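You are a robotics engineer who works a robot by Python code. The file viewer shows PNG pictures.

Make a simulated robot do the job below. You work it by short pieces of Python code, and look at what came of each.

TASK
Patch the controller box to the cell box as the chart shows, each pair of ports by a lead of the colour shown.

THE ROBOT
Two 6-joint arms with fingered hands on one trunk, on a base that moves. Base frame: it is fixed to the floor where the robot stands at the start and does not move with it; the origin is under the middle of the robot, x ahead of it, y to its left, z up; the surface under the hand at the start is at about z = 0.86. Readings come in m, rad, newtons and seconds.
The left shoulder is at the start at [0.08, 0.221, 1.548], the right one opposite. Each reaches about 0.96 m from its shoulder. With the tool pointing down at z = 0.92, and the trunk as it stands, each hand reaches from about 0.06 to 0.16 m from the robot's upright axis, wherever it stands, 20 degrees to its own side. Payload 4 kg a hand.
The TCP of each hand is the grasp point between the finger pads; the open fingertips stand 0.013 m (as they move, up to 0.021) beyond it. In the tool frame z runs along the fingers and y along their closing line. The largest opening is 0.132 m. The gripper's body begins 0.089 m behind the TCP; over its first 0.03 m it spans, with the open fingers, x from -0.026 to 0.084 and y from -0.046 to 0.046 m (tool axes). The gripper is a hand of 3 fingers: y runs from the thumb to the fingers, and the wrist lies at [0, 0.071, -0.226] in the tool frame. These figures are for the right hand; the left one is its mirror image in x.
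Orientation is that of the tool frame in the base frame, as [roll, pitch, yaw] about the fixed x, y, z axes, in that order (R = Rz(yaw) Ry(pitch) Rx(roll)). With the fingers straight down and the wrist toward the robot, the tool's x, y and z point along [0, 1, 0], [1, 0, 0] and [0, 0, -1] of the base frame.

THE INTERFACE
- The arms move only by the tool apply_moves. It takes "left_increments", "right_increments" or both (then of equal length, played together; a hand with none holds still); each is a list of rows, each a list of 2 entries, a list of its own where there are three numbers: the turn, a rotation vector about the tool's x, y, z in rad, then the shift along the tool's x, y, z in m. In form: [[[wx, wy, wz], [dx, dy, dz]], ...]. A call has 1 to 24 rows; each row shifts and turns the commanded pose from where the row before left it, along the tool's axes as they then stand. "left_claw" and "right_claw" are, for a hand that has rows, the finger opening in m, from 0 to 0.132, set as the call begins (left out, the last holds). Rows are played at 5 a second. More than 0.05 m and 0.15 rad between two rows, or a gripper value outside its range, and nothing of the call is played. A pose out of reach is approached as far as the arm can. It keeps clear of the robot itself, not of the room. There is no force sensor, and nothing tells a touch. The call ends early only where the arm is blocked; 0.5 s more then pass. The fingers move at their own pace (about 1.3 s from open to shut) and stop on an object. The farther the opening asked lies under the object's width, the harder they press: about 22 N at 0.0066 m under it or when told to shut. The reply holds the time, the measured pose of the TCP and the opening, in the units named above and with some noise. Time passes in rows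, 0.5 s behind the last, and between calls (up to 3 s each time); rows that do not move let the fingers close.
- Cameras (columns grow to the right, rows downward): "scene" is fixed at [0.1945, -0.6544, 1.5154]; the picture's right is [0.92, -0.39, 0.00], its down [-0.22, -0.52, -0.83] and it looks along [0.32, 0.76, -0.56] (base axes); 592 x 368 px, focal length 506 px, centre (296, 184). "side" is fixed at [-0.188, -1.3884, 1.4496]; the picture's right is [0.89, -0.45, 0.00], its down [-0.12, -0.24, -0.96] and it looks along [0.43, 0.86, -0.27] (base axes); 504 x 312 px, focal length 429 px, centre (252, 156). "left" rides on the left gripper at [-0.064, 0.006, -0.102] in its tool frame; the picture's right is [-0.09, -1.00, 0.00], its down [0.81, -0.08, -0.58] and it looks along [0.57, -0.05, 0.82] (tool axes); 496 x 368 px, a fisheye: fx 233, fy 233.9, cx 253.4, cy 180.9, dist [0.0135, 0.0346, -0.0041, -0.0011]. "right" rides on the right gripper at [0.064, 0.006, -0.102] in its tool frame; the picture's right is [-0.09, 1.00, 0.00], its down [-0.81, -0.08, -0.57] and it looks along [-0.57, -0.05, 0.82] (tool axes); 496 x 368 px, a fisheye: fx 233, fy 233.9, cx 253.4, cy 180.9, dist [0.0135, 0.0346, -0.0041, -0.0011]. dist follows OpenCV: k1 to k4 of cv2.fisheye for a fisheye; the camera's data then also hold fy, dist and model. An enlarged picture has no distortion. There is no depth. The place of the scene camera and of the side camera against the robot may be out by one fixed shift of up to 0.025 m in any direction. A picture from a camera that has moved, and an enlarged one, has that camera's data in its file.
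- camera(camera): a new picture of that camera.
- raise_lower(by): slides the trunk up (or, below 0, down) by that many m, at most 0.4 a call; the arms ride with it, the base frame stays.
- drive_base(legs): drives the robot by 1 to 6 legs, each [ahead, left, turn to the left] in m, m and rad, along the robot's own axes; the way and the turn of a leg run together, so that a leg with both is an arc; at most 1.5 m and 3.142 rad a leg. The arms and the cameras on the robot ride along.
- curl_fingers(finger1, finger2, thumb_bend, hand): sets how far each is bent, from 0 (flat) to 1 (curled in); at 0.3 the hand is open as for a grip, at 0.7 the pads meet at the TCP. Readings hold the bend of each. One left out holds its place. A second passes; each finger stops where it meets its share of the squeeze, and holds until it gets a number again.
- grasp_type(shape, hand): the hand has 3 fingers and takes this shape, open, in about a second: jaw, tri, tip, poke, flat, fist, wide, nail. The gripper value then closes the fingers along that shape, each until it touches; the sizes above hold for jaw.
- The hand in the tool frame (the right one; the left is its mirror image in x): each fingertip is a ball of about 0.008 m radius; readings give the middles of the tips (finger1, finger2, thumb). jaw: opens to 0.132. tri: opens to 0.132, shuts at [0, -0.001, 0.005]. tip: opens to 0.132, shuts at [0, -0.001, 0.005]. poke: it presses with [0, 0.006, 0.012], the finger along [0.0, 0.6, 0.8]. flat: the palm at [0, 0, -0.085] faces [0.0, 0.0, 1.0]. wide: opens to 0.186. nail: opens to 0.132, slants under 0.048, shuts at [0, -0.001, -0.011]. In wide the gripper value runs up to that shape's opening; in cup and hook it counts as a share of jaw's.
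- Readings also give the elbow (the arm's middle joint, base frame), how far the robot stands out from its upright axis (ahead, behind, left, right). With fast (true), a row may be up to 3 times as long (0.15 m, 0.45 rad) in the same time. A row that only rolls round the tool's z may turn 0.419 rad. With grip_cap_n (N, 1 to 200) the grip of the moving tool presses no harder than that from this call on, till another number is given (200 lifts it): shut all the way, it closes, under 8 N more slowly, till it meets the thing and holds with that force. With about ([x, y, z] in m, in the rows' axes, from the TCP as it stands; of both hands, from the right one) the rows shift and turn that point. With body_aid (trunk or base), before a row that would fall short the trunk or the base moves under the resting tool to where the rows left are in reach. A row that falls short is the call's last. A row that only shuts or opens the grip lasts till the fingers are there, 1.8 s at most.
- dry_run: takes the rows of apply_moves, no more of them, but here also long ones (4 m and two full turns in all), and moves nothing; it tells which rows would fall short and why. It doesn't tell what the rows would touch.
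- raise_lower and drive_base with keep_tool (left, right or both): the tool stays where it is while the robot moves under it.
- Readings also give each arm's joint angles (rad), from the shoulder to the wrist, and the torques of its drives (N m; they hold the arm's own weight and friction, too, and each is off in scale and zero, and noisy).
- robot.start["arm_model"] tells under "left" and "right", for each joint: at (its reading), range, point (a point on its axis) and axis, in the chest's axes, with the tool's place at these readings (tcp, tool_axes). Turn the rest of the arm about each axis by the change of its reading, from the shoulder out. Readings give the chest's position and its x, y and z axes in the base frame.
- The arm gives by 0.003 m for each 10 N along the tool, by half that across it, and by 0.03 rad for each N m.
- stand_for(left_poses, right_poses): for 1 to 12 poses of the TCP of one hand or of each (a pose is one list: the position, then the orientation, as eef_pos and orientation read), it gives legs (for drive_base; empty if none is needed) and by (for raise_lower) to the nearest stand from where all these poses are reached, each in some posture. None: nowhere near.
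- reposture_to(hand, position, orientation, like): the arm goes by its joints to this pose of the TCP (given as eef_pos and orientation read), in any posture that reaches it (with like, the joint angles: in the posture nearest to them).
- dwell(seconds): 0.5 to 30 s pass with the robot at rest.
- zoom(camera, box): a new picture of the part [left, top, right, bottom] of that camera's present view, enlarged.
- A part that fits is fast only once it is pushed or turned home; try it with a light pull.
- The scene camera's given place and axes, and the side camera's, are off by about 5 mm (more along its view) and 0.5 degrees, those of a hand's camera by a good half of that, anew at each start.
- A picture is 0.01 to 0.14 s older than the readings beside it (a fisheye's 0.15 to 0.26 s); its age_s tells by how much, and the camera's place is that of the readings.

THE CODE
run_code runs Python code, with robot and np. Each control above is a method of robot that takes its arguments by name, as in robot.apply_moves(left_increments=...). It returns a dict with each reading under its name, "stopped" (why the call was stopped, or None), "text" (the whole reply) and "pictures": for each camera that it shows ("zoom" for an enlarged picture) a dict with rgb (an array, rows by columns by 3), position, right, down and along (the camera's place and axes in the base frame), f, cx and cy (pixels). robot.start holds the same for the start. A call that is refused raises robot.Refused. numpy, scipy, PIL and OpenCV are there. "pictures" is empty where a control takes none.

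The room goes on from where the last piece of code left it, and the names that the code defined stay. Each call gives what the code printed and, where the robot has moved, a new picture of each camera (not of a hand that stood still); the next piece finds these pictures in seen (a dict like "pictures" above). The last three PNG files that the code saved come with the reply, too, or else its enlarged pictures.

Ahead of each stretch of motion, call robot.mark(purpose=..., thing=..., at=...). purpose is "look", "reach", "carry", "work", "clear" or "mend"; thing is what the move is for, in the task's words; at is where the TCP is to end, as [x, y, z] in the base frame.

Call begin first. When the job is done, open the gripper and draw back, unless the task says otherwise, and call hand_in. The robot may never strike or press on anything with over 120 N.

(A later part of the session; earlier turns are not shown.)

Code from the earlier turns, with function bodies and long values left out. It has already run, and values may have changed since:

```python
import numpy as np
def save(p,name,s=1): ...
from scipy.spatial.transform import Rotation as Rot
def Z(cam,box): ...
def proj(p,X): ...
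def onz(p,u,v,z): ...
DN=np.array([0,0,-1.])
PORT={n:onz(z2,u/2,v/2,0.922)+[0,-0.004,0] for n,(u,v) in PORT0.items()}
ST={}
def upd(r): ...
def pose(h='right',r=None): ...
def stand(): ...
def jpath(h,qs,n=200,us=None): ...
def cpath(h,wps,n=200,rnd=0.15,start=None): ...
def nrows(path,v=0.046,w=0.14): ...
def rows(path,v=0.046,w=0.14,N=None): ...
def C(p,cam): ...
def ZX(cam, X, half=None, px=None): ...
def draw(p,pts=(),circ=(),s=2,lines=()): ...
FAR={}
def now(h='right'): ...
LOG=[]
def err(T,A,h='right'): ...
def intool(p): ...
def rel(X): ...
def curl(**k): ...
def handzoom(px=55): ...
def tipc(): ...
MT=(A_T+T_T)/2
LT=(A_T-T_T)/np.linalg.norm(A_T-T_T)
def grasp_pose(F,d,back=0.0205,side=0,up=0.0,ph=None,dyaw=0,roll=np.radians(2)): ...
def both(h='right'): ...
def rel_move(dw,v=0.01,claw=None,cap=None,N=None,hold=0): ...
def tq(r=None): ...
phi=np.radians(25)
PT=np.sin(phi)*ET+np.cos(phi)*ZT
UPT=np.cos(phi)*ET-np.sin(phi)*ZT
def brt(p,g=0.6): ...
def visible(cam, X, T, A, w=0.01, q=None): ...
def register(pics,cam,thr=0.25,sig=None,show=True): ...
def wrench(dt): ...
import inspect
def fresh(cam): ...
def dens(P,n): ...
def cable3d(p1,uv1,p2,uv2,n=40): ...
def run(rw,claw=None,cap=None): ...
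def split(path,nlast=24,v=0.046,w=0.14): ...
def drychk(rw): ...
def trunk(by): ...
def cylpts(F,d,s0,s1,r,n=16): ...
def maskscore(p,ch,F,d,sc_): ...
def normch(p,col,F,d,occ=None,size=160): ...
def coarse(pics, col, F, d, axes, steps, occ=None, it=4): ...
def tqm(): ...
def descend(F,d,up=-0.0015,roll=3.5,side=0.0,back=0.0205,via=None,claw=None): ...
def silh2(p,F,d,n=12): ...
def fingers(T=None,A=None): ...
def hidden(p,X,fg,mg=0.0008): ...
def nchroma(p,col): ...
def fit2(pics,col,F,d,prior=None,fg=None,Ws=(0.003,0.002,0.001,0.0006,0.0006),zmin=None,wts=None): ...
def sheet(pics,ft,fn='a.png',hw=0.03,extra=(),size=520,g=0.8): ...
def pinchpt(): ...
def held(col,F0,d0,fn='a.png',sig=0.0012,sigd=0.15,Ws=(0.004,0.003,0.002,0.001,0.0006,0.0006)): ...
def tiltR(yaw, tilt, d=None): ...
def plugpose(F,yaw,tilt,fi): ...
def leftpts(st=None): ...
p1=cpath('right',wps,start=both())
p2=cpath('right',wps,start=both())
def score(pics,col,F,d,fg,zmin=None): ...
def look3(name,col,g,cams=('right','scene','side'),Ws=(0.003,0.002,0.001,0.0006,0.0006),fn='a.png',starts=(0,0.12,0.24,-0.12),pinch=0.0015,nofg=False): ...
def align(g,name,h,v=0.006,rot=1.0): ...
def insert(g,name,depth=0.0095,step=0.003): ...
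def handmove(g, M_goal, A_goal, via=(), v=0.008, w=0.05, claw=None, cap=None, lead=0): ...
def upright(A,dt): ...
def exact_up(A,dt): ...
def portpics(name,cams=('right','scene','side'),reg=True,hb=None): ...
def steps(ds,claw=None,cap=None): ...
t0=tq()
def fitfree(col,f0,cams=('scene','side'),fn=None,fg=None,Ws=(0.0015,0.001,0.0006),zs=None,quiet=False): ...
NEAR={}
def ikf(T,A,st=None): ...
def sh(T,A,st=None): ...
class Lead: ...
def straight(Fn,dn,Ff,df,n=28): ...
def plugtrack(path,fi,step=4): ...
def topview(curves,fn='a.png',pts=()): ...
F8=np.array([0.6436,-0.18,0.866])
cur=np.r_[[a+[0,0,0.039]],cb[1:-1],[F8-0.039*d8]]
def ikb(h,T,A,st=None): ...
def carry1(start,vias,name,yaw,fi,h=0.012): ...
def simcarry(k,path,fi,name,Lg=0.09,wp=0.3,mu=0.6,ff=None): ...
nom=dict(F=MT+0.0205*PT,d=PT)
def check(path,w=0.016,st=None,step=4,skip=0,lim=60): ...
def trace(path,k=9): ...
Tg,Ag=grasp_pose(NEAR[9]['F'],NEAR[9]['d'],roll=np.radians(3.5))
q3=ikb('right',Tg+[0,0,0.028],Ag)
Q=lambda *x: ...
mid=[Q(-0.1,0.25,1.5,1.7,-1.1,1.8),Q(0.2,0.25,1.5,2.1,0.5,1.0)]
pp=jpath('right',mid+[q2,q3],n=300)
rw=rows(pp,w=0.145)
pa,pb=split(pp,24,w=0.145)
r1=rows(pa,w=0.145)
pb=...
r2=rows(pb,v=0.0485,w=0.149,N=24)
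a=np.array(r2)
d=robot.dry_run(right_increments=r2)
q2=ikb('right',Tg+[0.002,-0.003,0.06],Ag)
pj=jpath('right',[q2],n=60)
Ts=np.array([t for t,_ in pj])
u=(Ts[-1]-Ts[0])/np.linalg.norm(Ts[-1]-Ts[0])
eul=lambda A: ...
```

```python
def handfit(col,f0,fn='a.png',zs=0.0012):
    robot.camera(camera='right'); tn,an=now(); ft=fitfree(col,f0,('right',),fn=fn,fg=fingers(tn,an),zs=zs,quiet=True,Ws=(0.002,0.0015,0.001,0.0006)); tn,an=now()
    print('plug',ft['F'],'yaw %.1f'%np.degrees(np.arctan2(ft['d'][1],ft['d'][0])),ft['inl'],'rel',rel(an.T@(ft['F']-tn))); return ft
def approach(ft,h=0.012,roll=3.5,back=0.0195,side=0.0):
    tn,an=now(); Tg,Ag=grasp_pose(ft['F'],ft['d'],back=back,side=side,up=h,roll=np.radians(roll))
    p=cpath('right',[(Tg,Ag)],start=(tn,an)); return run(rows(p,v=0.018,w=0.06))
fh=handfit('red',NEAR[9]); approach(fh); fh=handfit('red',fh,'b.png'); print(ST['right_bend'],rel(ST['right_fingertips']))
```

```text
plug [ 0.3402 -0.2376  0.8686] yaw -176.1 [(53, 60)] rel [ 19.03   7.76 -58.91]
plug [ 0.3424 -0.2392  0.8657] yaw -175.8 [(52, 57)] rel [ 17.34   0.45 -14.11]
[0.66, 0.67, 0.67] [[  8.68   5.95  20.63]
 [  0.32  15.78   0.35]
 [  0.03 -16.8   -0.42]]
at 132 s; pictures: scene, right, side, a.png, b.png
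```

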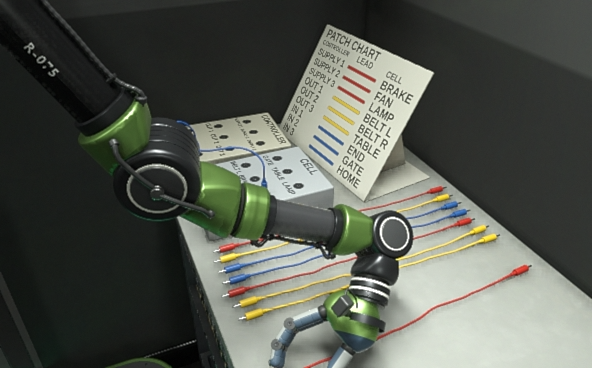

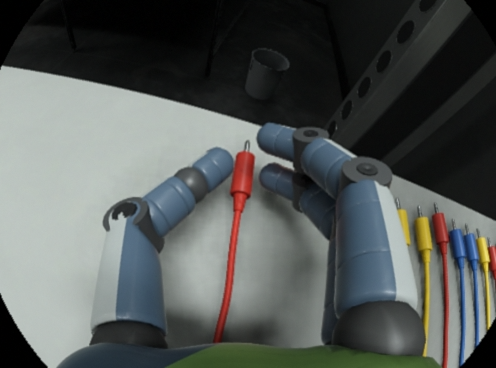

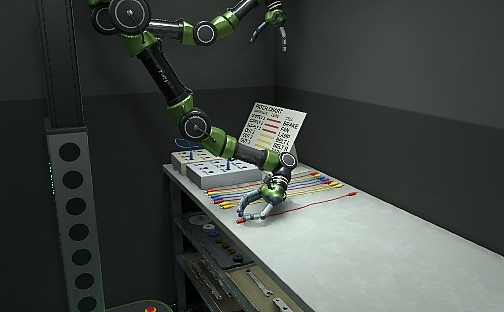

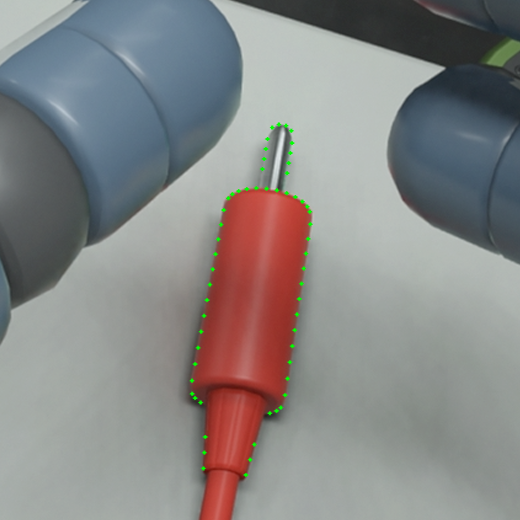

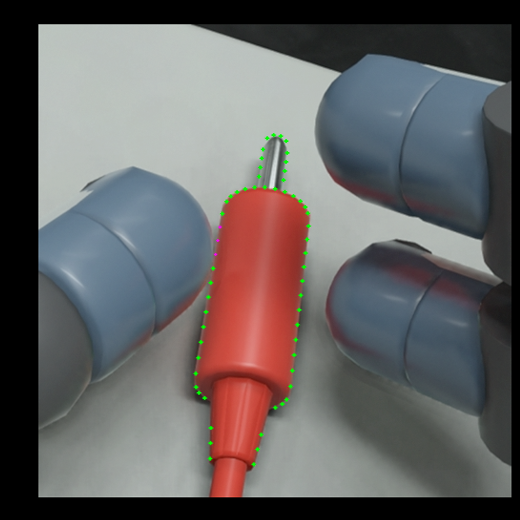

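```python
def touchdown(ft,up=-0.004,roll=3.5,back=0.0185,side=0.0):
    global t0
    t0=tq(); tn,an=now(); Tg,Ag=grasp_pose(ft['F'],ft['d'],back=back,side=side,up=up+ft['F'][2]-0.8665,roll=np.radians(roll))
    p=cpath('right',[(Tg+[0,0,0.008],Ag),(Tg,Ag)],start=(tn,an)); run(rows(p,v=0.006,w=0.05)); print('force',wrench(tq()-t0),'z',ST['right_eef_pos'][2],'cmd',Tg[2].round(4),'tips',rel(ST['right_fingertips'])[1:].tolist())
def onbench(col,F0=None,fn='a.png'):
    robot.camera(camera='right'); p=intool(handzoom(50)); F0=MT+0.019*PT-0.001*UPT if F0 is None else F0
    F,d=coarse([p],col,F0,PT,[('t',PT),('t',LT),('r',UPT)],[0.002,0.001,0.05],[(t,0.0085) for t,_ in tipc()])
    ft=fit2([p],col,F,d,lambda F,d:[(d@UPT)/0.01,((F-MT)@UPT+0.001)/0.002],fingers(),(0.002,0.001,0.0006,0.0006))
    print('on bench',rel(ft['F']),'lat/up deg',np.degrees([ft['d']@LT,ft['d']@UPT]).round(1),ft['inl'],ft['sd'][:3].round(2))
    if fn: sheet([p],ft,fn,size=700)
    return ft
touchdown(fh); fb=onbench('red')
```

```text
force [-0.6606 -3.5449  8.9857] z 0.8745 cmd 0.8708 tips [[0.32, 15.78, 0.35], [0.5, -15.51, 0.25]]
on bench [18.57  0.02 -0.7 ] lat/up deg [ 0.  -1.4] [(43, 48)] [0.15 0.03 0.26]
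at 133 s; pictures: scene, right, side, a.png
```

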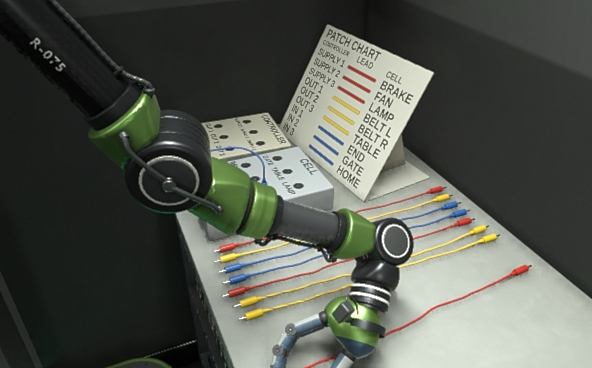

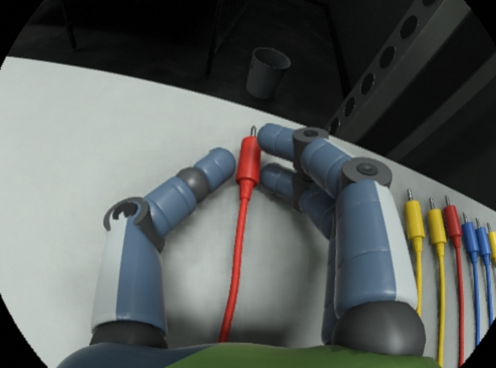

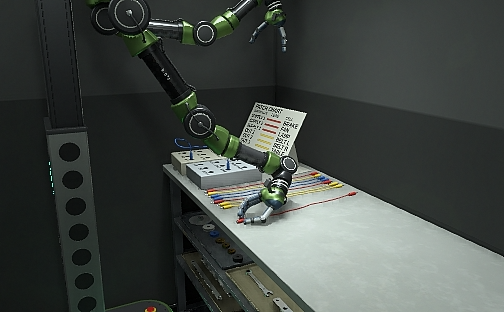

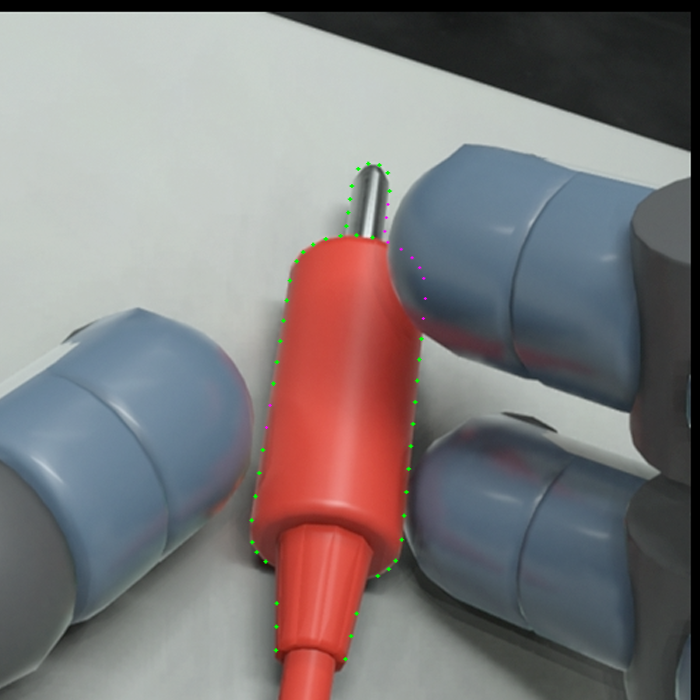

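```python
r=curl(finger2=0.70,thumb_bend=0.72); print('force',wrench(tq()-t0))
fb=onbench('red',fb['F'],'a.png')
robot.mark(purpose='carry',thing='red lead plug to LAMP',at=(PORT['LAMP']+[0,0,0.03]).tolist())
r=rel_move([0,0,0.02],v=0.009); print(rel(ST['right_fingertips']).tolist())
fi=held('red',fb['F'],fb['d'],'b.png',sig=0.003)
```

```text
bend [0.66, 0.66, 0.7] tips rel [[8.68, 5.95, 20.63], [2.06, 15.65, 0.28], [2.66, -8.57, 2.02]] w 0.0094
force [ 1.8062 -2.8587  9.6747]
on bench [21.07  2.15 -0.65] lat/up deg [ 0.1 -0.6] [(21, 30)] [0.21 0.04 0.36]
[[8.68, 5.95, 20.63], [5.58, 17.21, -0.77], [4.86, -6.58, 1.72]]
held F [24.13  3.12 -1.52] lat/up deg [-2.1 -1.9] pinch back 19.0 off [1.5 1.4] [(22, 29)] [0.32 0.05 0.54 0.25 0.05] bend [0.66, 0.63, 0.7]
at 136 s; pictures: scene, right, side, a.png, b.png
```

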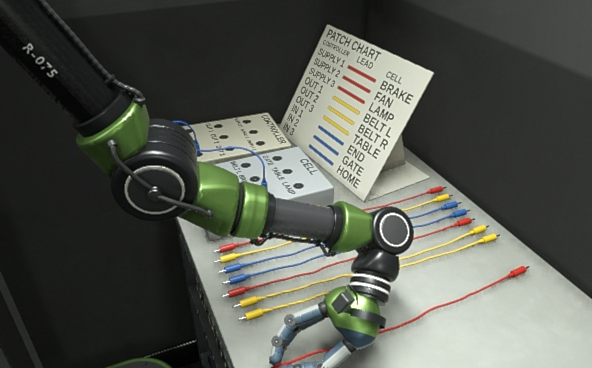

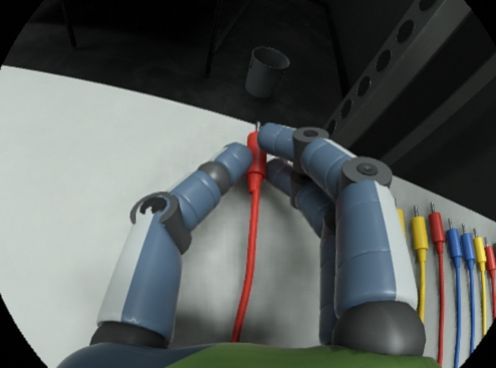

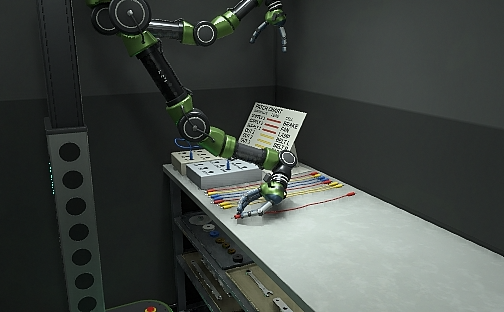

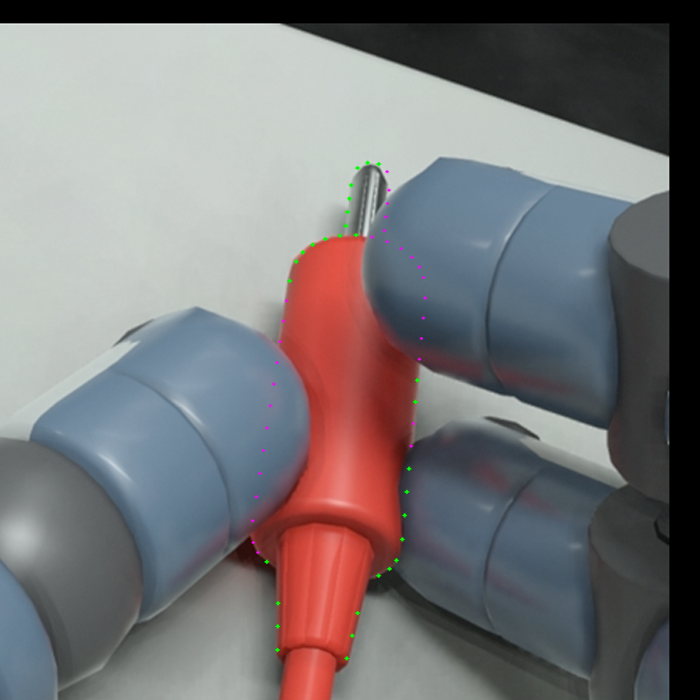

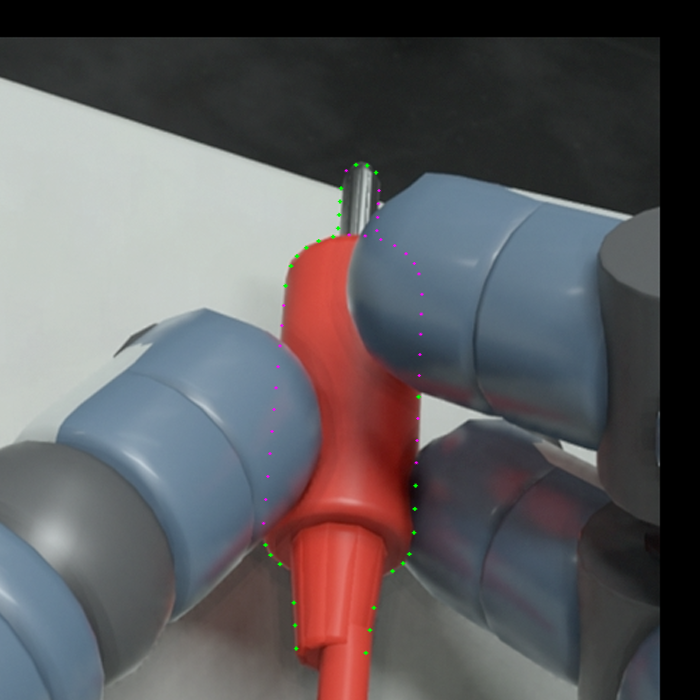

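```python
for vias in [[((0.345,-0.245,0.95),2,66),((0.365,-0.26,1.09),-8,25),((0.47,-0.06,1.10),8,5)],
             [((0.345,-0.245,0.95),0,66),((0.37,-0.28,1.10),-14,25),((0.47,-0.07,1.11),4,5)]]:
    pp=carry1(both(),vias,'LAMP',22,fi); print(check(pp,0.01))
    for wp in(0.15,0.5): ld,tr=simcarry(9,pp,fi,'LAMP',wp=wp)
trace(pp,10); print([visible(c,PORT['LAMP']+[0,0,0.01],*pp[-1]) for c in('scene','side')])
```

```text
margin (0.14, 128, 3) body 0.10 dq 0.15 rows 20 qend [-0.49 -0.    1.81  2.47  1.24  1.44] {'cell': (32, 'B0', 199), 'table': (17, 'A0', 0), 'cab8': (16, 'B2', 199)}
  far plug [ 0.719 -0.22   0.866] yaw -63 dir -63 dist 0.39
  far plug [ 0.738 -0.215  0.865] yaw -48 dir -61 dist 0.40
margin (0.1, 76, 5) body 0.11 dq 0.14 rows 21 qend [-0.49 -0.    1.81  2.47  1.24  1.44] {'cell': (32, 'B0', 199), 'table': (17, 'A0', 0), 'cab8': (16, 'B2', 199)}
  far plug [ 0.713 -0.224  0.866] yaw -63 dir -64 dist 0.39
  far plug [ 0.732 -0.219  0.865] yaw -49 dir -62 dist 0.40
0 [ 0.363 -0.237  0.893] z [-0.9  -0.05 -0.43] W [ 0.55 -0.16  1.01] [0.22 0.39 0.81 2.3  1.75 0.61]
22 [ 0.365 -0.248  0.948] z [-0.75  0.04 -0.66] W [ 0.52 -0.19  1.12] [0.3  0.21 1.41 2.4  1.84 0.47]
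44 [ 0.367 -0.261  1.009] z [-0.53  0.09 -0.84] W [ 0.47 -0.22  1.22] [0.39 0.13 1.79 2.48 1.88 0.46]
66 [ 0.37  -0.275  1.071] z [-0.26  0.1  -0.96] W [ 0.41 -0.23  1.3 ] [0.48 0.1  2.08 2.57 1.9  0.5 ]
88 [ 0.377 -0.275  1.127] z [ 0.    0.08 -1.  ] W [ 0.36 -0.22  1.36] [0.53 0.08 2.31 2.67 1.9  0.59]
110 [ 0.417 -0.185  1.131] z [ 0.14  0.08 -0.99] W [ 0.36 -0.14  1.36] [ 0.27 -0.    2.41  2.66  1.84  0.76]
132 [ 0.457 -0.095  1.136] z [ 0.28  0.09 -0.96] W [ 0.36 -0.05  1.35] [-0.01 -0.05  2.43  2.59  1.74  0.95]
154 [ 0.488 -0.013  1.095] z [ 0.32  0.13 -0.94] W [0.38 0.02 1.3 ] [-0.23 -0.07  2.29  2.54  1.59  1.13]
176 [0.518 0.066 1.043] z [ 0.33  0.18 -0.93] W [0.4  0.08 1.25] [-0.4  -0.04  2.08  2.51  1.43  1.28]
199 [0.538 0.123 0.972] z [ 0.34  0.22 -0.92] W [0.41 0.12 1.17] [-0.49 -0.    1.81  2.47  1.24  1.44]
[15.4, 21.1]
at 136 s; pictures: none, as the robot has not moved
```

```python
def carryrows(pp,v=0.044,w=0.13,slow0=True):
    Ts=np.array([t for t,_ in pp]); s=np.cumsum(np.linalg.norm(np.diff(Ts,axis=0),axis=1))
    for k in(1,1.04,1.08,1.12):
        vv=np.minimum(np.interp(s[-1]-s,[0,0.035,0.09],[0.016,0.026,min(v*k,0.0485)]),np.interp(s,[0,0.06],[0.028 if slow0 else 0.048,0.0485])); rw=rows(pp,vv,min(w*k,0.148))
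        if len(rw)<=24: break
    return rw
vias=[((0.345,-0.245,0.95),2,66),((0.365,-0.26,1.09),-8,25),((0.47,-0.06,1.10),8,5)]
pp=carry1(both(),vias,'LAMP',22,fi); rw=carryrows(pp); print(len(rw))
if drychk(rw):
    run(rw); print(ST['right_joint angles'],stand(),ST['right_bend']); g=look3('LAMP','red',fi)
```

```text
23
[-0.494, -0.012, 0.0, 1.831, 2.477, 1.243, 1.431] (0.0056, 0.1642, 0.002, 1.5022) [0.66, 0.66, 0.7]
right 6 discs [ 0.4 -0.4 -2.3 -0.2  0.  -0.6] rms 0.18
scores [np.float32(0.5), np.float32(0.2), np.float32(0.4), np.float32(1.2)]
LAMP tip-port [-15.33 -12.96  20.86] lean deg [-23.8 -22.2] [(8, 8), (2, 3), (2, 3)] sd [0.21 0.2  0.34] | in hand [17.59  1.39  9.38] [-13.8  28.7] pinch over face 16.7 off [-0.8 -1. ] hand-read [-1.5 -1.4  0.6]
at 141 s; pictures: scene, right, side, a.png
```

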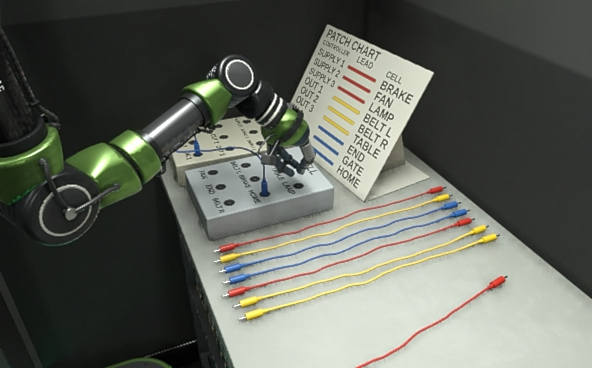

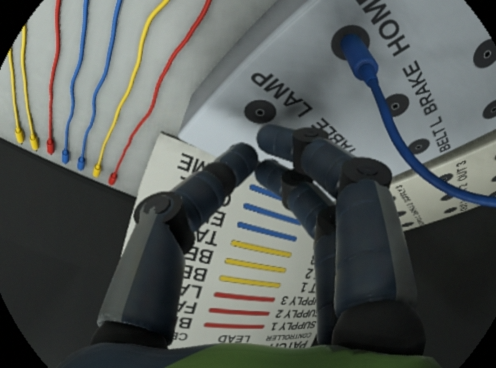

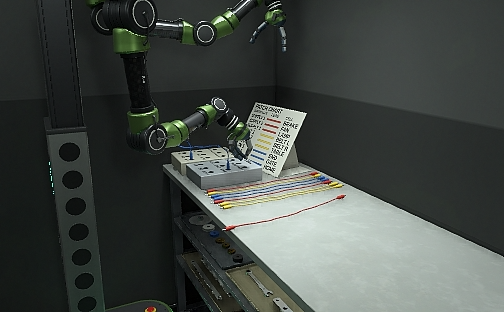

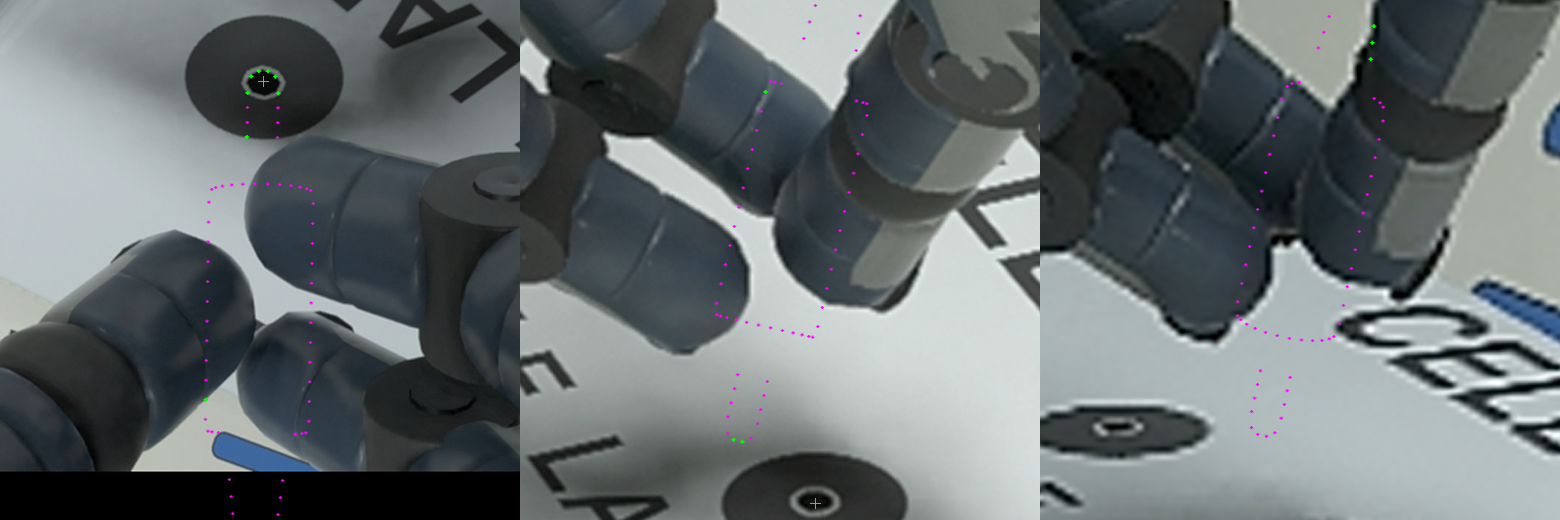

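```python
d_=fresh('side'); l_=fresh('left'); save(brt(l_,0.8),'c.png',2)
save(brt(Z('side',[205,205,289,257]),0.8),'a.png',2)
def moments(ld,path,fi,end=0,other=None,step=5):
    Fs,ds=plugtrack(path,fi,step); As=[a for _,a in path[::step]+[path[-1]]]; out=[]
    for i in range(len(Fs)-1):
        ld.follow(Fs[i:i+2],ds[i:i+2],end,other); X=ld.X if end==0 else ld.X[::-1]; ks=2e4
        f0=-ks*(Fs[i+1]-X[0]); f1=-ks*(Fs[i+1]-0.039*ds[i+1]-X[1]); c=Fs[i+1]-0.02*ds[i+1]; M=np.cross(X[0]-c,f0)+np.cross(X[1]-c,f1); A=As[i+1]
        out.append([M@A@LT,M@A@UPT,(f0+f1)@A@UPT,(f0+f1)@A@PT])
    return np.array(out)*[1e3,1e3,1,1]
fi9=fi; pfail=pp
ld=Lead(straight(NEAR[9]['F']+[0,0,0.018],NEAR[9]['d'],FAR[9]['F'],FAR[9]['d']),Lg=0.09,wp=0.4,mu=0.8,L=0.437)
np.set_printoptions(precision=2); m=moments(ld,pfail,fi9); print('failed run\n',m[::2].T)
f8=dict(F=MT+0.026*PT+0.006*LT,d=(PT+0.17*LT)/np.linalg.norm(PT+0.17*LT)); a=PORT['HOME']
ld=Lead(np.r_[[a],dens(cur,26),[F8]],Lg=0.09,wp=0.4,mu=0.8,L=0.43); m=moments(ld,p1[::2]+p2[::2],f8,1,a); print('IN 3 run\n',m[::2].T)
np.set_printoptions(precision=4); print(rel(ST['right_fingertips']))
```

```text
failed run
 [[ 10.59  17.91  23.73  28.5   32.19  35.41  38.17  40.75  41.96  39.01  36.42  34.12  33.32  31.73  26.49  20.21  13.49   7.23   2.93   0.21]
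 [ -0.4    0.63   1.21   1.98   3.05   4.11   5.12   6.22   6.8    2.6   -1.55  -5.69  -9.5  -15.26 -19.14 -21.71 -24.76 -27.22 -29.35 -28.12]
 [ -0.58  -0.71  -0.79  -0.83  -0.83  -0.81  -0.77  -0.72  -0.63  -0.48  -0.37  -0.27  -0.21  -0.17  -0.11  -0.07  -0.05  -0.04  -0.03  -0.02]
 [ -0.08  -0.16  -0.08   0.04   0.18   0.32   0.46   0.6    0.71   0.75   0.77   0.78   0.8    0.83   0.79   0.75   0.73   0.73   0.74   0.72]]
IN 3 run
 [[ 11.31  15.25  19.51  20.29  20.89  22.86  10.06  10.04  12.38  14.87  16.38  17.44  18.21  18.44  17.75  16.08  14.12  12.29  10.79  10.36]
 [ -1.05  -3.13  -3.83   7.37   9.74   8.29 -14.42 -11.4   -8.48  -6.32  -4.9   -3.48  -1.53   1.18   4.49   7.66   9.63  10.69  11.22  11.19]
 [ -0.58  -0.58  -0.5   -0.43  -0.42  -0.41  -0.4   -0.38  -0.36  -0.33  -0.3   -0.27  -0.23  -0.2   -0.16  -0.13  -0.1   -0.07  -0.04  -0.04]
 [  0.05   0.17   0.35   0.38   0.39   0.44   0.39   0.38   0.4    0.43   0.46   0.49   0.51   0.53   0.55   0.57   0.58   0.59   0.6    0.6 ]]
[[ 8.68  5.95 20.63]
 [ 3.48 13.05 -2.61]
 [ 4.62 -3.77  2.67]]
at 141 s; pictures: c.png, a.png
```

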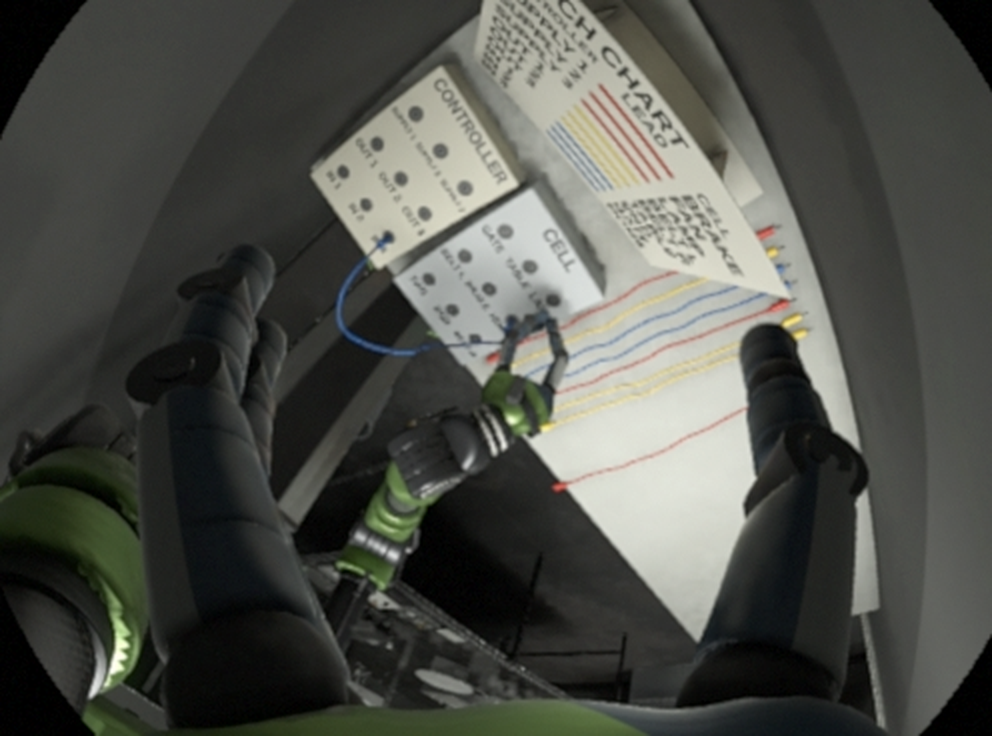

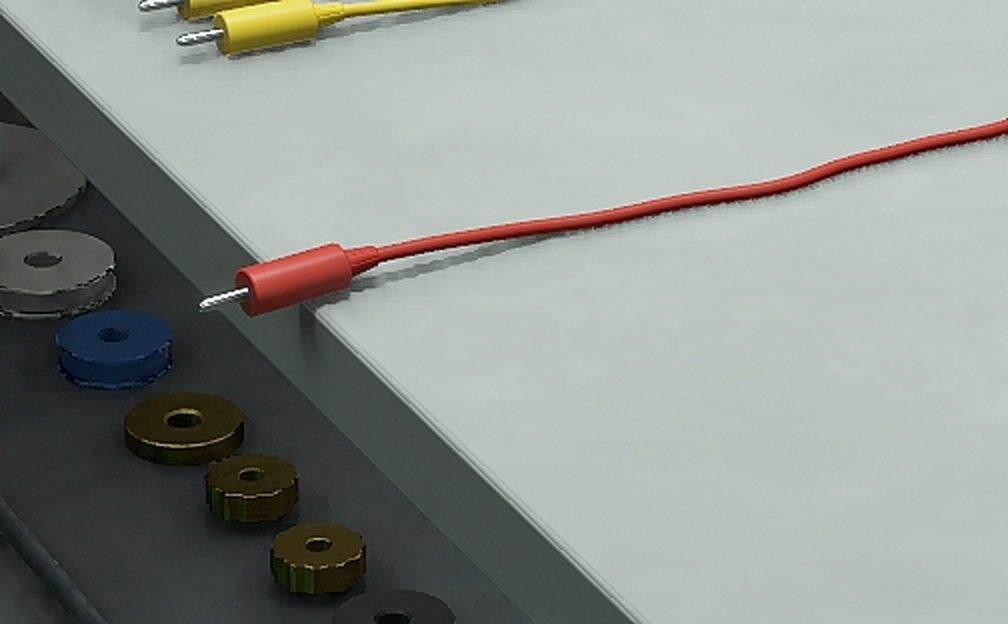

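```python
import os; print(os.cpu_count())
s_=fresh('scene'); c=onz(s_,497/1,283/1,0.866); f9=fitfree('red',dict(F=c+0.014*np.array([0.99,0.1,0]),d=np.array([0.99,0.1,0])),('scene','side'))
zs=C(Z('side',[205,205,289,257]),'side'); k=zs['rgb'].shape[1]/1008; zl=C(Z('left',[245,210,315,280]),'left'); save(brt(zl,0.8),'b.png',1.5)
Fn=onz(zs,247*k,295*k,0.863); Rn=onz(zs,345*k,262*k,0.867); dn=(Fn-Rn)/np.linalg.norm(Fn-Rn); print(Fn,Rn)
fn9=fit2([zs],'red',Fn,dn,lambda F,d:[(F[2]-0.024*d[2]-0.866)/0.0005,(d[1]+0.08)/0.03],None,(0.004,0.002,0.001,0.0006)); sheet([zs],fn9,'a.png'); print(fn9['F'],fn9['d'],fn9['inl'])
print('edge',onz(zs,316*k,305*k,0.86),onz(zs,600*k,582*k,0.86))
```

```text
2
('scene', 'side') F [ 0.7883 -0.2068  0.8664] yaw 10.1 dz 0.003 [(43, 60), (60, 60)]
[ 0.2855 -0.267   0.863 ] [ 0.3128 -0.2681  0.867 ]
[ 0.2835 -0.2705  0.8654] [-0.9962 -0.0779 -0.0397] [(42, 58)]
edge [ 0.3016 -0.2747  0.86  ] [ 0.3005 -0.4386  0.86  ]
at 141 s; pictures: b.png, a.png
```

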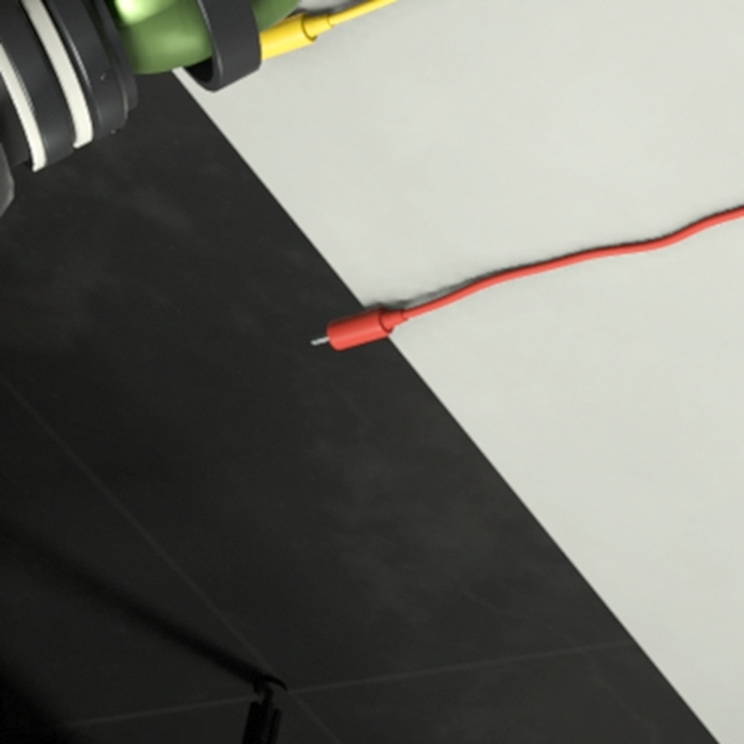

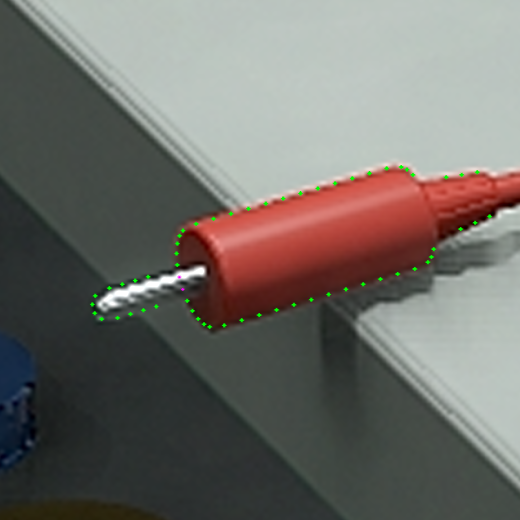

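```python
p=fresh('right'); u,v=proj(p,PORT['HOME']+[0,0,0.018])[0]
zs_=[Z('right',b) for b in([u-50,max(v-50,0),u+50,max(v-50,0)+100],[190,60,330,170],[370,60,496,190],[400,0,496,100])]
(h1,*_),xh=register(zs_,'right')
for Ws in((0.002,0.001,0.0006,0.0006),):
    ft=fit2([h1],'blue',PORT['HOME'],DN,None,None,Ws,zmin=0.9205); print((ft['F']-PORT['HOME'])*1e3,ft['d'],ft['inl'],ft['sd'],'ray',(PORT['HOME']-h1['position'])*1e3); sheet([h1],ft,'a.png',size=700)
# fingertip balls as seen
robot.camera(camera='right'); pz=intool(handzoom(50)); save(draw(brt(pz,0.6),circ=tipc(),s=2),'b.png'); print(ST['right_fingertips'])
```

```text
right 9 discs [ 0.3 -0.4 -2.2 -0.1  0.6 -0.5] rms 0.38
[-0.2898 -2.0868  3.7614] [ 0.0034  0.0205 -0.9998] [(44, 48)] [0.0235 0.1643 0.2545 0.0445 0.1008] ray [   8.5857   69.0056 -120.9033]
[[0.0118, 0.0143, 0.004], [-0.0122, 0.0108, 0.0094], [-0.0004, -0.0022, 0.0075]]
at 141 s; pictures: a.png, b.png
```

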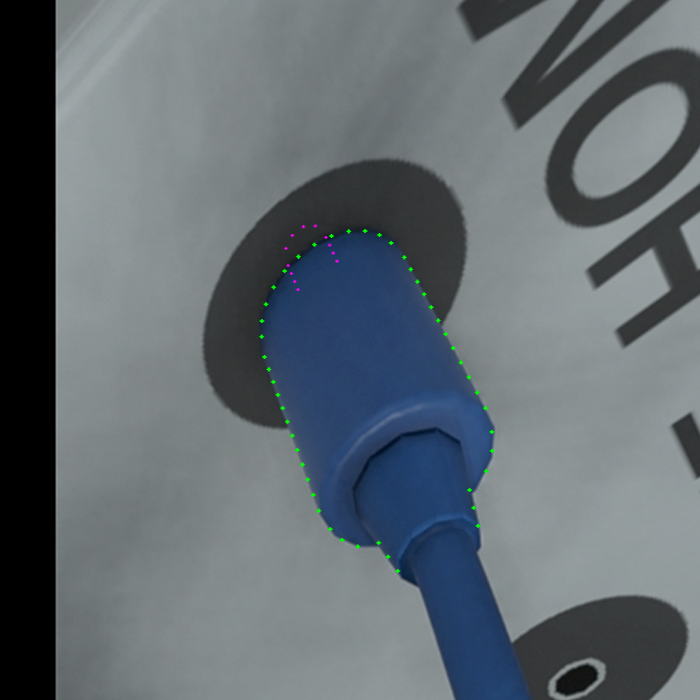

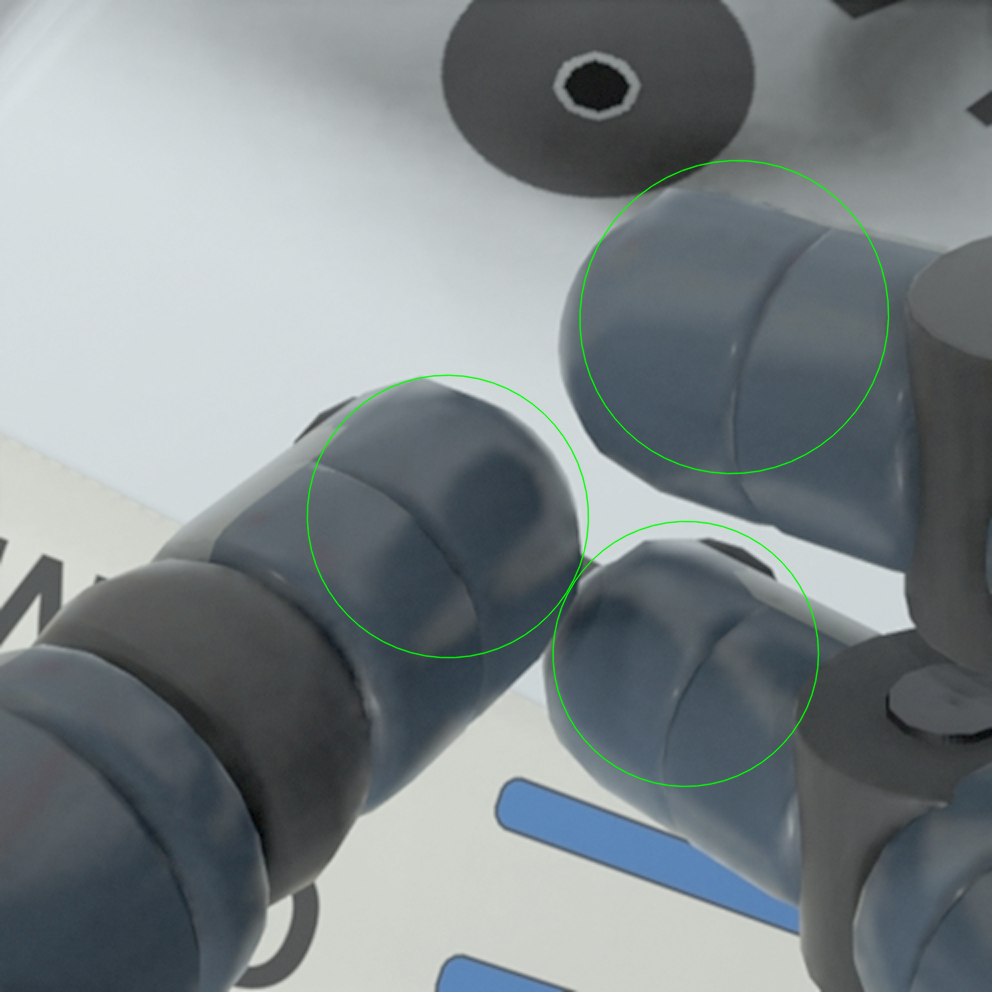

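```python
src=inspect.getsource(silh2).replace('side(0.006,0.006,','side(RB,RB,').replace('min(0.006/D,1)','min(RB/D,1)').replace('(-0.028,2,-1)','(-LB,2,-1)').replace('+0.0058*nn','+(RB-0.0002)*nn')
RB=0.006; LB=0.028; SRC={'silh2':src}; exec(src)
pics=[h1,C(ZX('scene',PORT['HOME']+[0,0,0.015]),'scene'),C(ZX('side',PORT['HOME']+[0,0,0.015]),'side')]
for RB in(0.006,0.0061,0.0062,0.0063):
  for LB in(0.028,0.0285):
    ft=fit2([h1],'blue',PORT['HOME'],DN,None,None,(0.002,0.001,0.0006,0.0006),zmin=0.9200); f3=fit2(pics,'blue',PORT['HOME'],DN,None,None,(0.002,0.001,0.0006,0.0006),zmin=0.9200)
    print(RB,LB,((ft['F']-PORT['HOME'])*1e3).round(2),ft['inl'],'| 3 cams',((f3['F']-PORT['HOME'])*1e3).round(2),f3['d'].round(3),f3['inl'])
```

```text
0.006 0.028 [-0.29 -2.09  3.76] [(44, 48)] | 3 cams [-0.21 -0.73  0.93] [ 0.001 -0.001 -1.   ] [(23, 48), (47, 48), (47, 48)]
0.006 0.0285 [-0.27 -1.88  3.43] [(42, 46)] | 3 cams [-0.2  -0.65  0.88] [ 0.002  0.007 -1.   ] [(24, 47), (43, 48), (42, 48)]
0.0061 0.028 [-0.16 -1.16  2.14] [(44, 48)] | 3 cams [-0.14 -0.54  0.85] [-0.    -0.001 -1.   ] [(35, 48), (45, 48), (47, 48)]
0.0061 0.0285 [-0.15 -0.94  1.77] [(40, 46)] | 3 cams [-0.12 -0.47  0.83] [ 0.003  0.012 -1.   ] [(35, 47), (42, 48), (40, 48)]
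0.0062 0.028 [-0.06 -0.25  0.53] [(42, 48)] | 3 cams [-0.06 -0.32  0.79] [ 0.003  0.008 -1.   ] [(41, 47), (32, 48), (43, 48)]
0.0062 0.0285 [-0.03 -0.01  0.13] [(40, 46)] | 3 cams [-0.04 -0.29  0.81] [ 0.007  0.022 -1.   ] [(35, 46), (29, 48), (38, 48)]
0.0063 0.028 [ 0.01 -0.12 -1.62] [(30, 36)] | 3 cams [-0.03 -0.14  0.8 ] [ 0.007  0.022 -1.   ] [(35, 47), (21, 48), (31, 48)]
0.0063 0.0285 [-0.01 -0.28 -2.11] [(28, 34)] | 3 cams [-0.02 -0.13  0.86] [ 0.011  0.034 -0.999] [(30, 46), (21, 48), (22, 48)]
at 141 s; pictures: 600_zoom.png, 601_zoom.png
```

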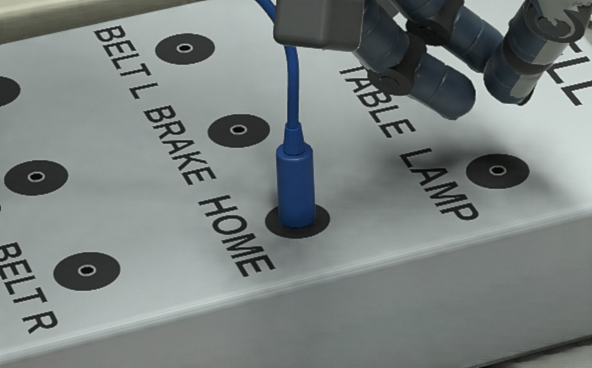

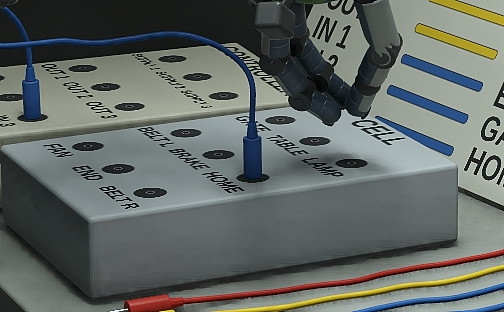

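```python
RB=0.00615
FAR[9]=f9; NEAR[9]=dict(F=fn9['F'],d=fn9['d'])
def reachpath(Tg,Ag,mids,h=0.03):
    return jpath('right',list(mids)+[ikb('right',Tg+[0,0,h+0.03],Ag),ikb('right',Tg+[0,0,h],Ag)],n=240)
Tg,Ag=grasp_pose(fn9['F'],fn9['d'],back=0.017,roll=np.radians(3.5))
T,A=both(); qa=ikb('right',T+[0.005,-0.03,0.03],A); qb=ikb('right',*plugpose((0.43,-0.12,1.0),8,30,nom))
pp=reachpath(Tg,Ag,[qa,qb]); print(check(pp,0.012)); rw=carryrows(pp); print(len(rw))
robot.mark(purpose='mend',thing='dropped plug of the red lead',at=Tg.tolist())
if len(rw)<=24 and drychk(rw):
    run(rw,claw=0.0115,cap=200); robot.camera(camera='right'); tn,an=now(); p=C(ZX('right',fn9['F']-0.012*fn9['d'],px=50),'right')
    F,d=coarse([p],'red',fn9['F'],fn9['d'],[('t',[1,0,0]),('t',[0,1,0]),('r',[0,0,1])],[0.003,0.002,0.08],[(tn+an@t,0.0085) for t,_ in tipc()])
    fh=fit2([p],'red',F,d,lambda F,d:[(F[2]-0.02*d[2]-0.866)/0.0015],fingers(tn,an),(0.002,0.001,0.0006,0.0006)); sheet([p],fh,'a.png',size=700); print(fh['F'],fh['d'],fh['inl'],fh['sd'],rel(an.T@(fh['F']-tn)))
```

```text
margin (0.19, 224, 5) body 0.12 dq 0.04 rows 17 qend [0.32 0.2  1.14 2.23 1.76 0.43] {'cell': (31, 'B0', 0), 'table': (30, 'A0', 239), 'cab8': (16, 'B2', 0)}
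18
[ 0.2872 -0.2708  0.8637] [-0.9907 -0.0759 -0.113 ] [(42, 57)] [0.1688 0.0352 0.3213 0.1287 0.1281] [ 13.25   2.89 -34.73]
at 145 s; pictures: scene, right, side, a.png
```

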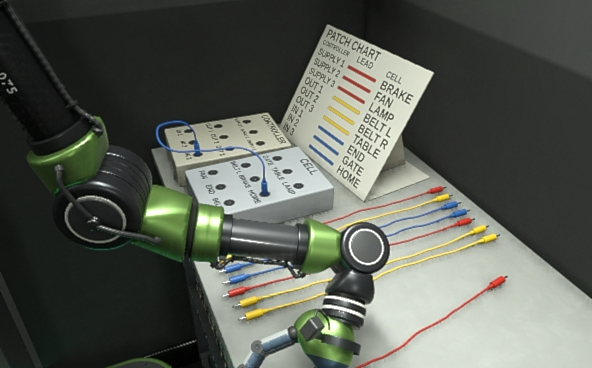

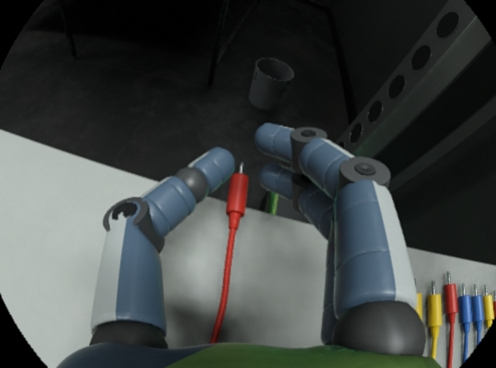

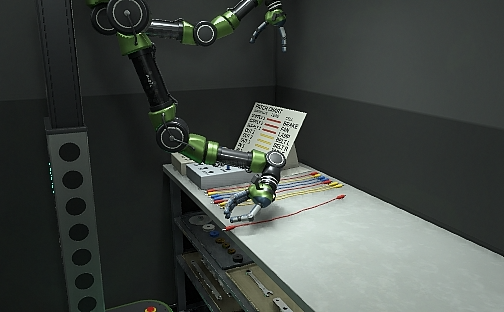

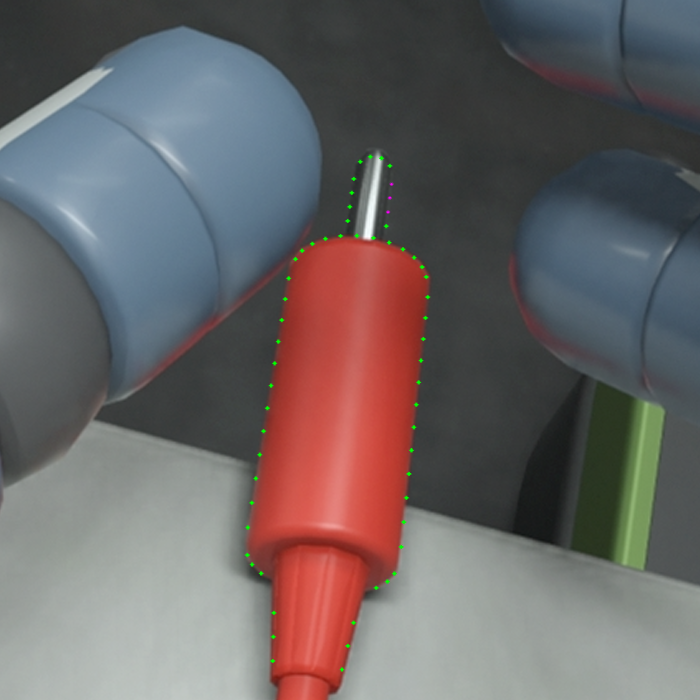

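```python
def edgefit(f0,fn):
    robot.camera(camera='right'); tn,an=now(); p=C(ZX('right',f0['F']-0.012*f0['d'],px=50),'right')
    F,d=coarse([p],'red',f0['F'],f0['d'],[('t',[1,0,0]),('t',[0,1,0])],[0.002,0.001],[(tn+an@t,0.0085) for t,_ in tipc()])
    f=fit2([p],'red',F,d,lambda F,d:[(F[2]-0.02*d[2]-0.866)/0.0012],fingers(tn,an),(0.002,0.001,0.0006,0.0006)); sheet([p],f,fn,size=700); print(f['F'],f['d'],f['inl'],rel(an.T@(f['F']-tn))); return f
phi0=phi; phi=np.radians(28)
approach(fh,h=0.011,back=0.018); fh=edgefit(fh,'a.png')
fz=dict(F=fh['F']-[0,0,0.02*fh['d'][2]],d=fh['d']); touchdown(fz,up=-0.0045,back=0.018); phi=phi0
fb=onbench('red',fn='b.png')
```

```text
[ 0.2869 -0.2721  0.8637] [-0.9919 -0.0749 -0.1027] [(39, 52)] [ 18.94   0.71 -15.56]
force [-2.0187 -3.7654 10.8527] z 0.8755 cmd 0.8704 tips [[0.95, 14.25, 0.6], [-0.83, -13.6, 0.9]]
on bench [18.59  0.36 -1.76] lat/up deg [-0.2 -0.4] [(25, 31)] [0.18 0.04 0.3 ]
at 147 s; pictures: scene, right, side, a.png, b.png
```

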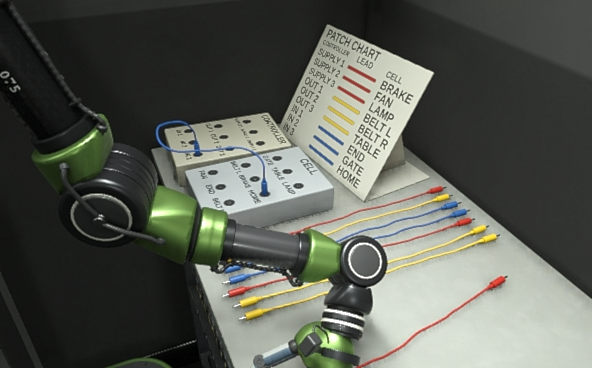

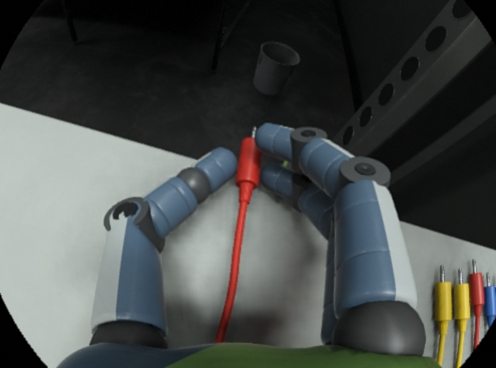

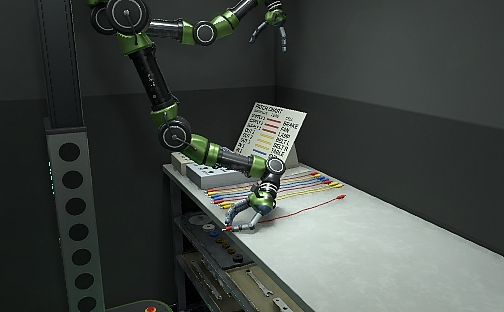

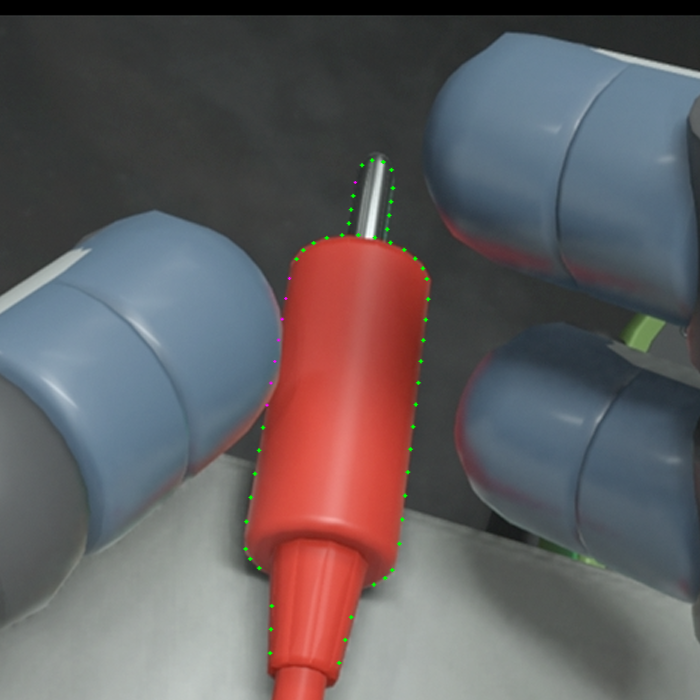

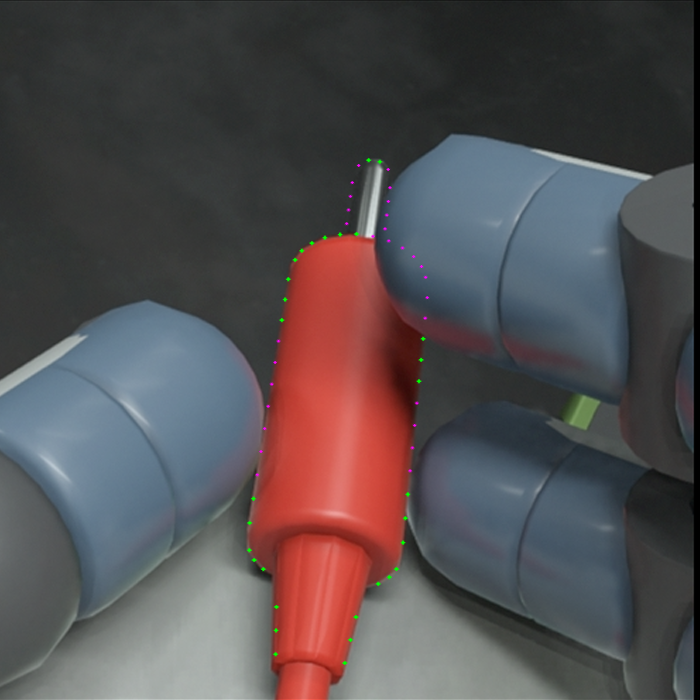

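```python
r=curl(finger2=0.74); print('force',wrench(tq()-t0))
fb=onbench('red',fb['F'],'a.png')
```

```text
bend [0.67, 0.71, 0.66] tips rel [[9.41, 4.9, 19.49], [-1.67, 9.08, -1.26], [-0.4, -15.39, -0.96]] w 0.0157
force [-1.3733 -0.9738 13.8996]
on bench [17.05 -1.19 -1.76] lat/up deg [ 7.  -0.3] [(24, 33)] [0.18 0.04 0.3 ]
at 148 s; pictures: scene, right, side, a.png
```

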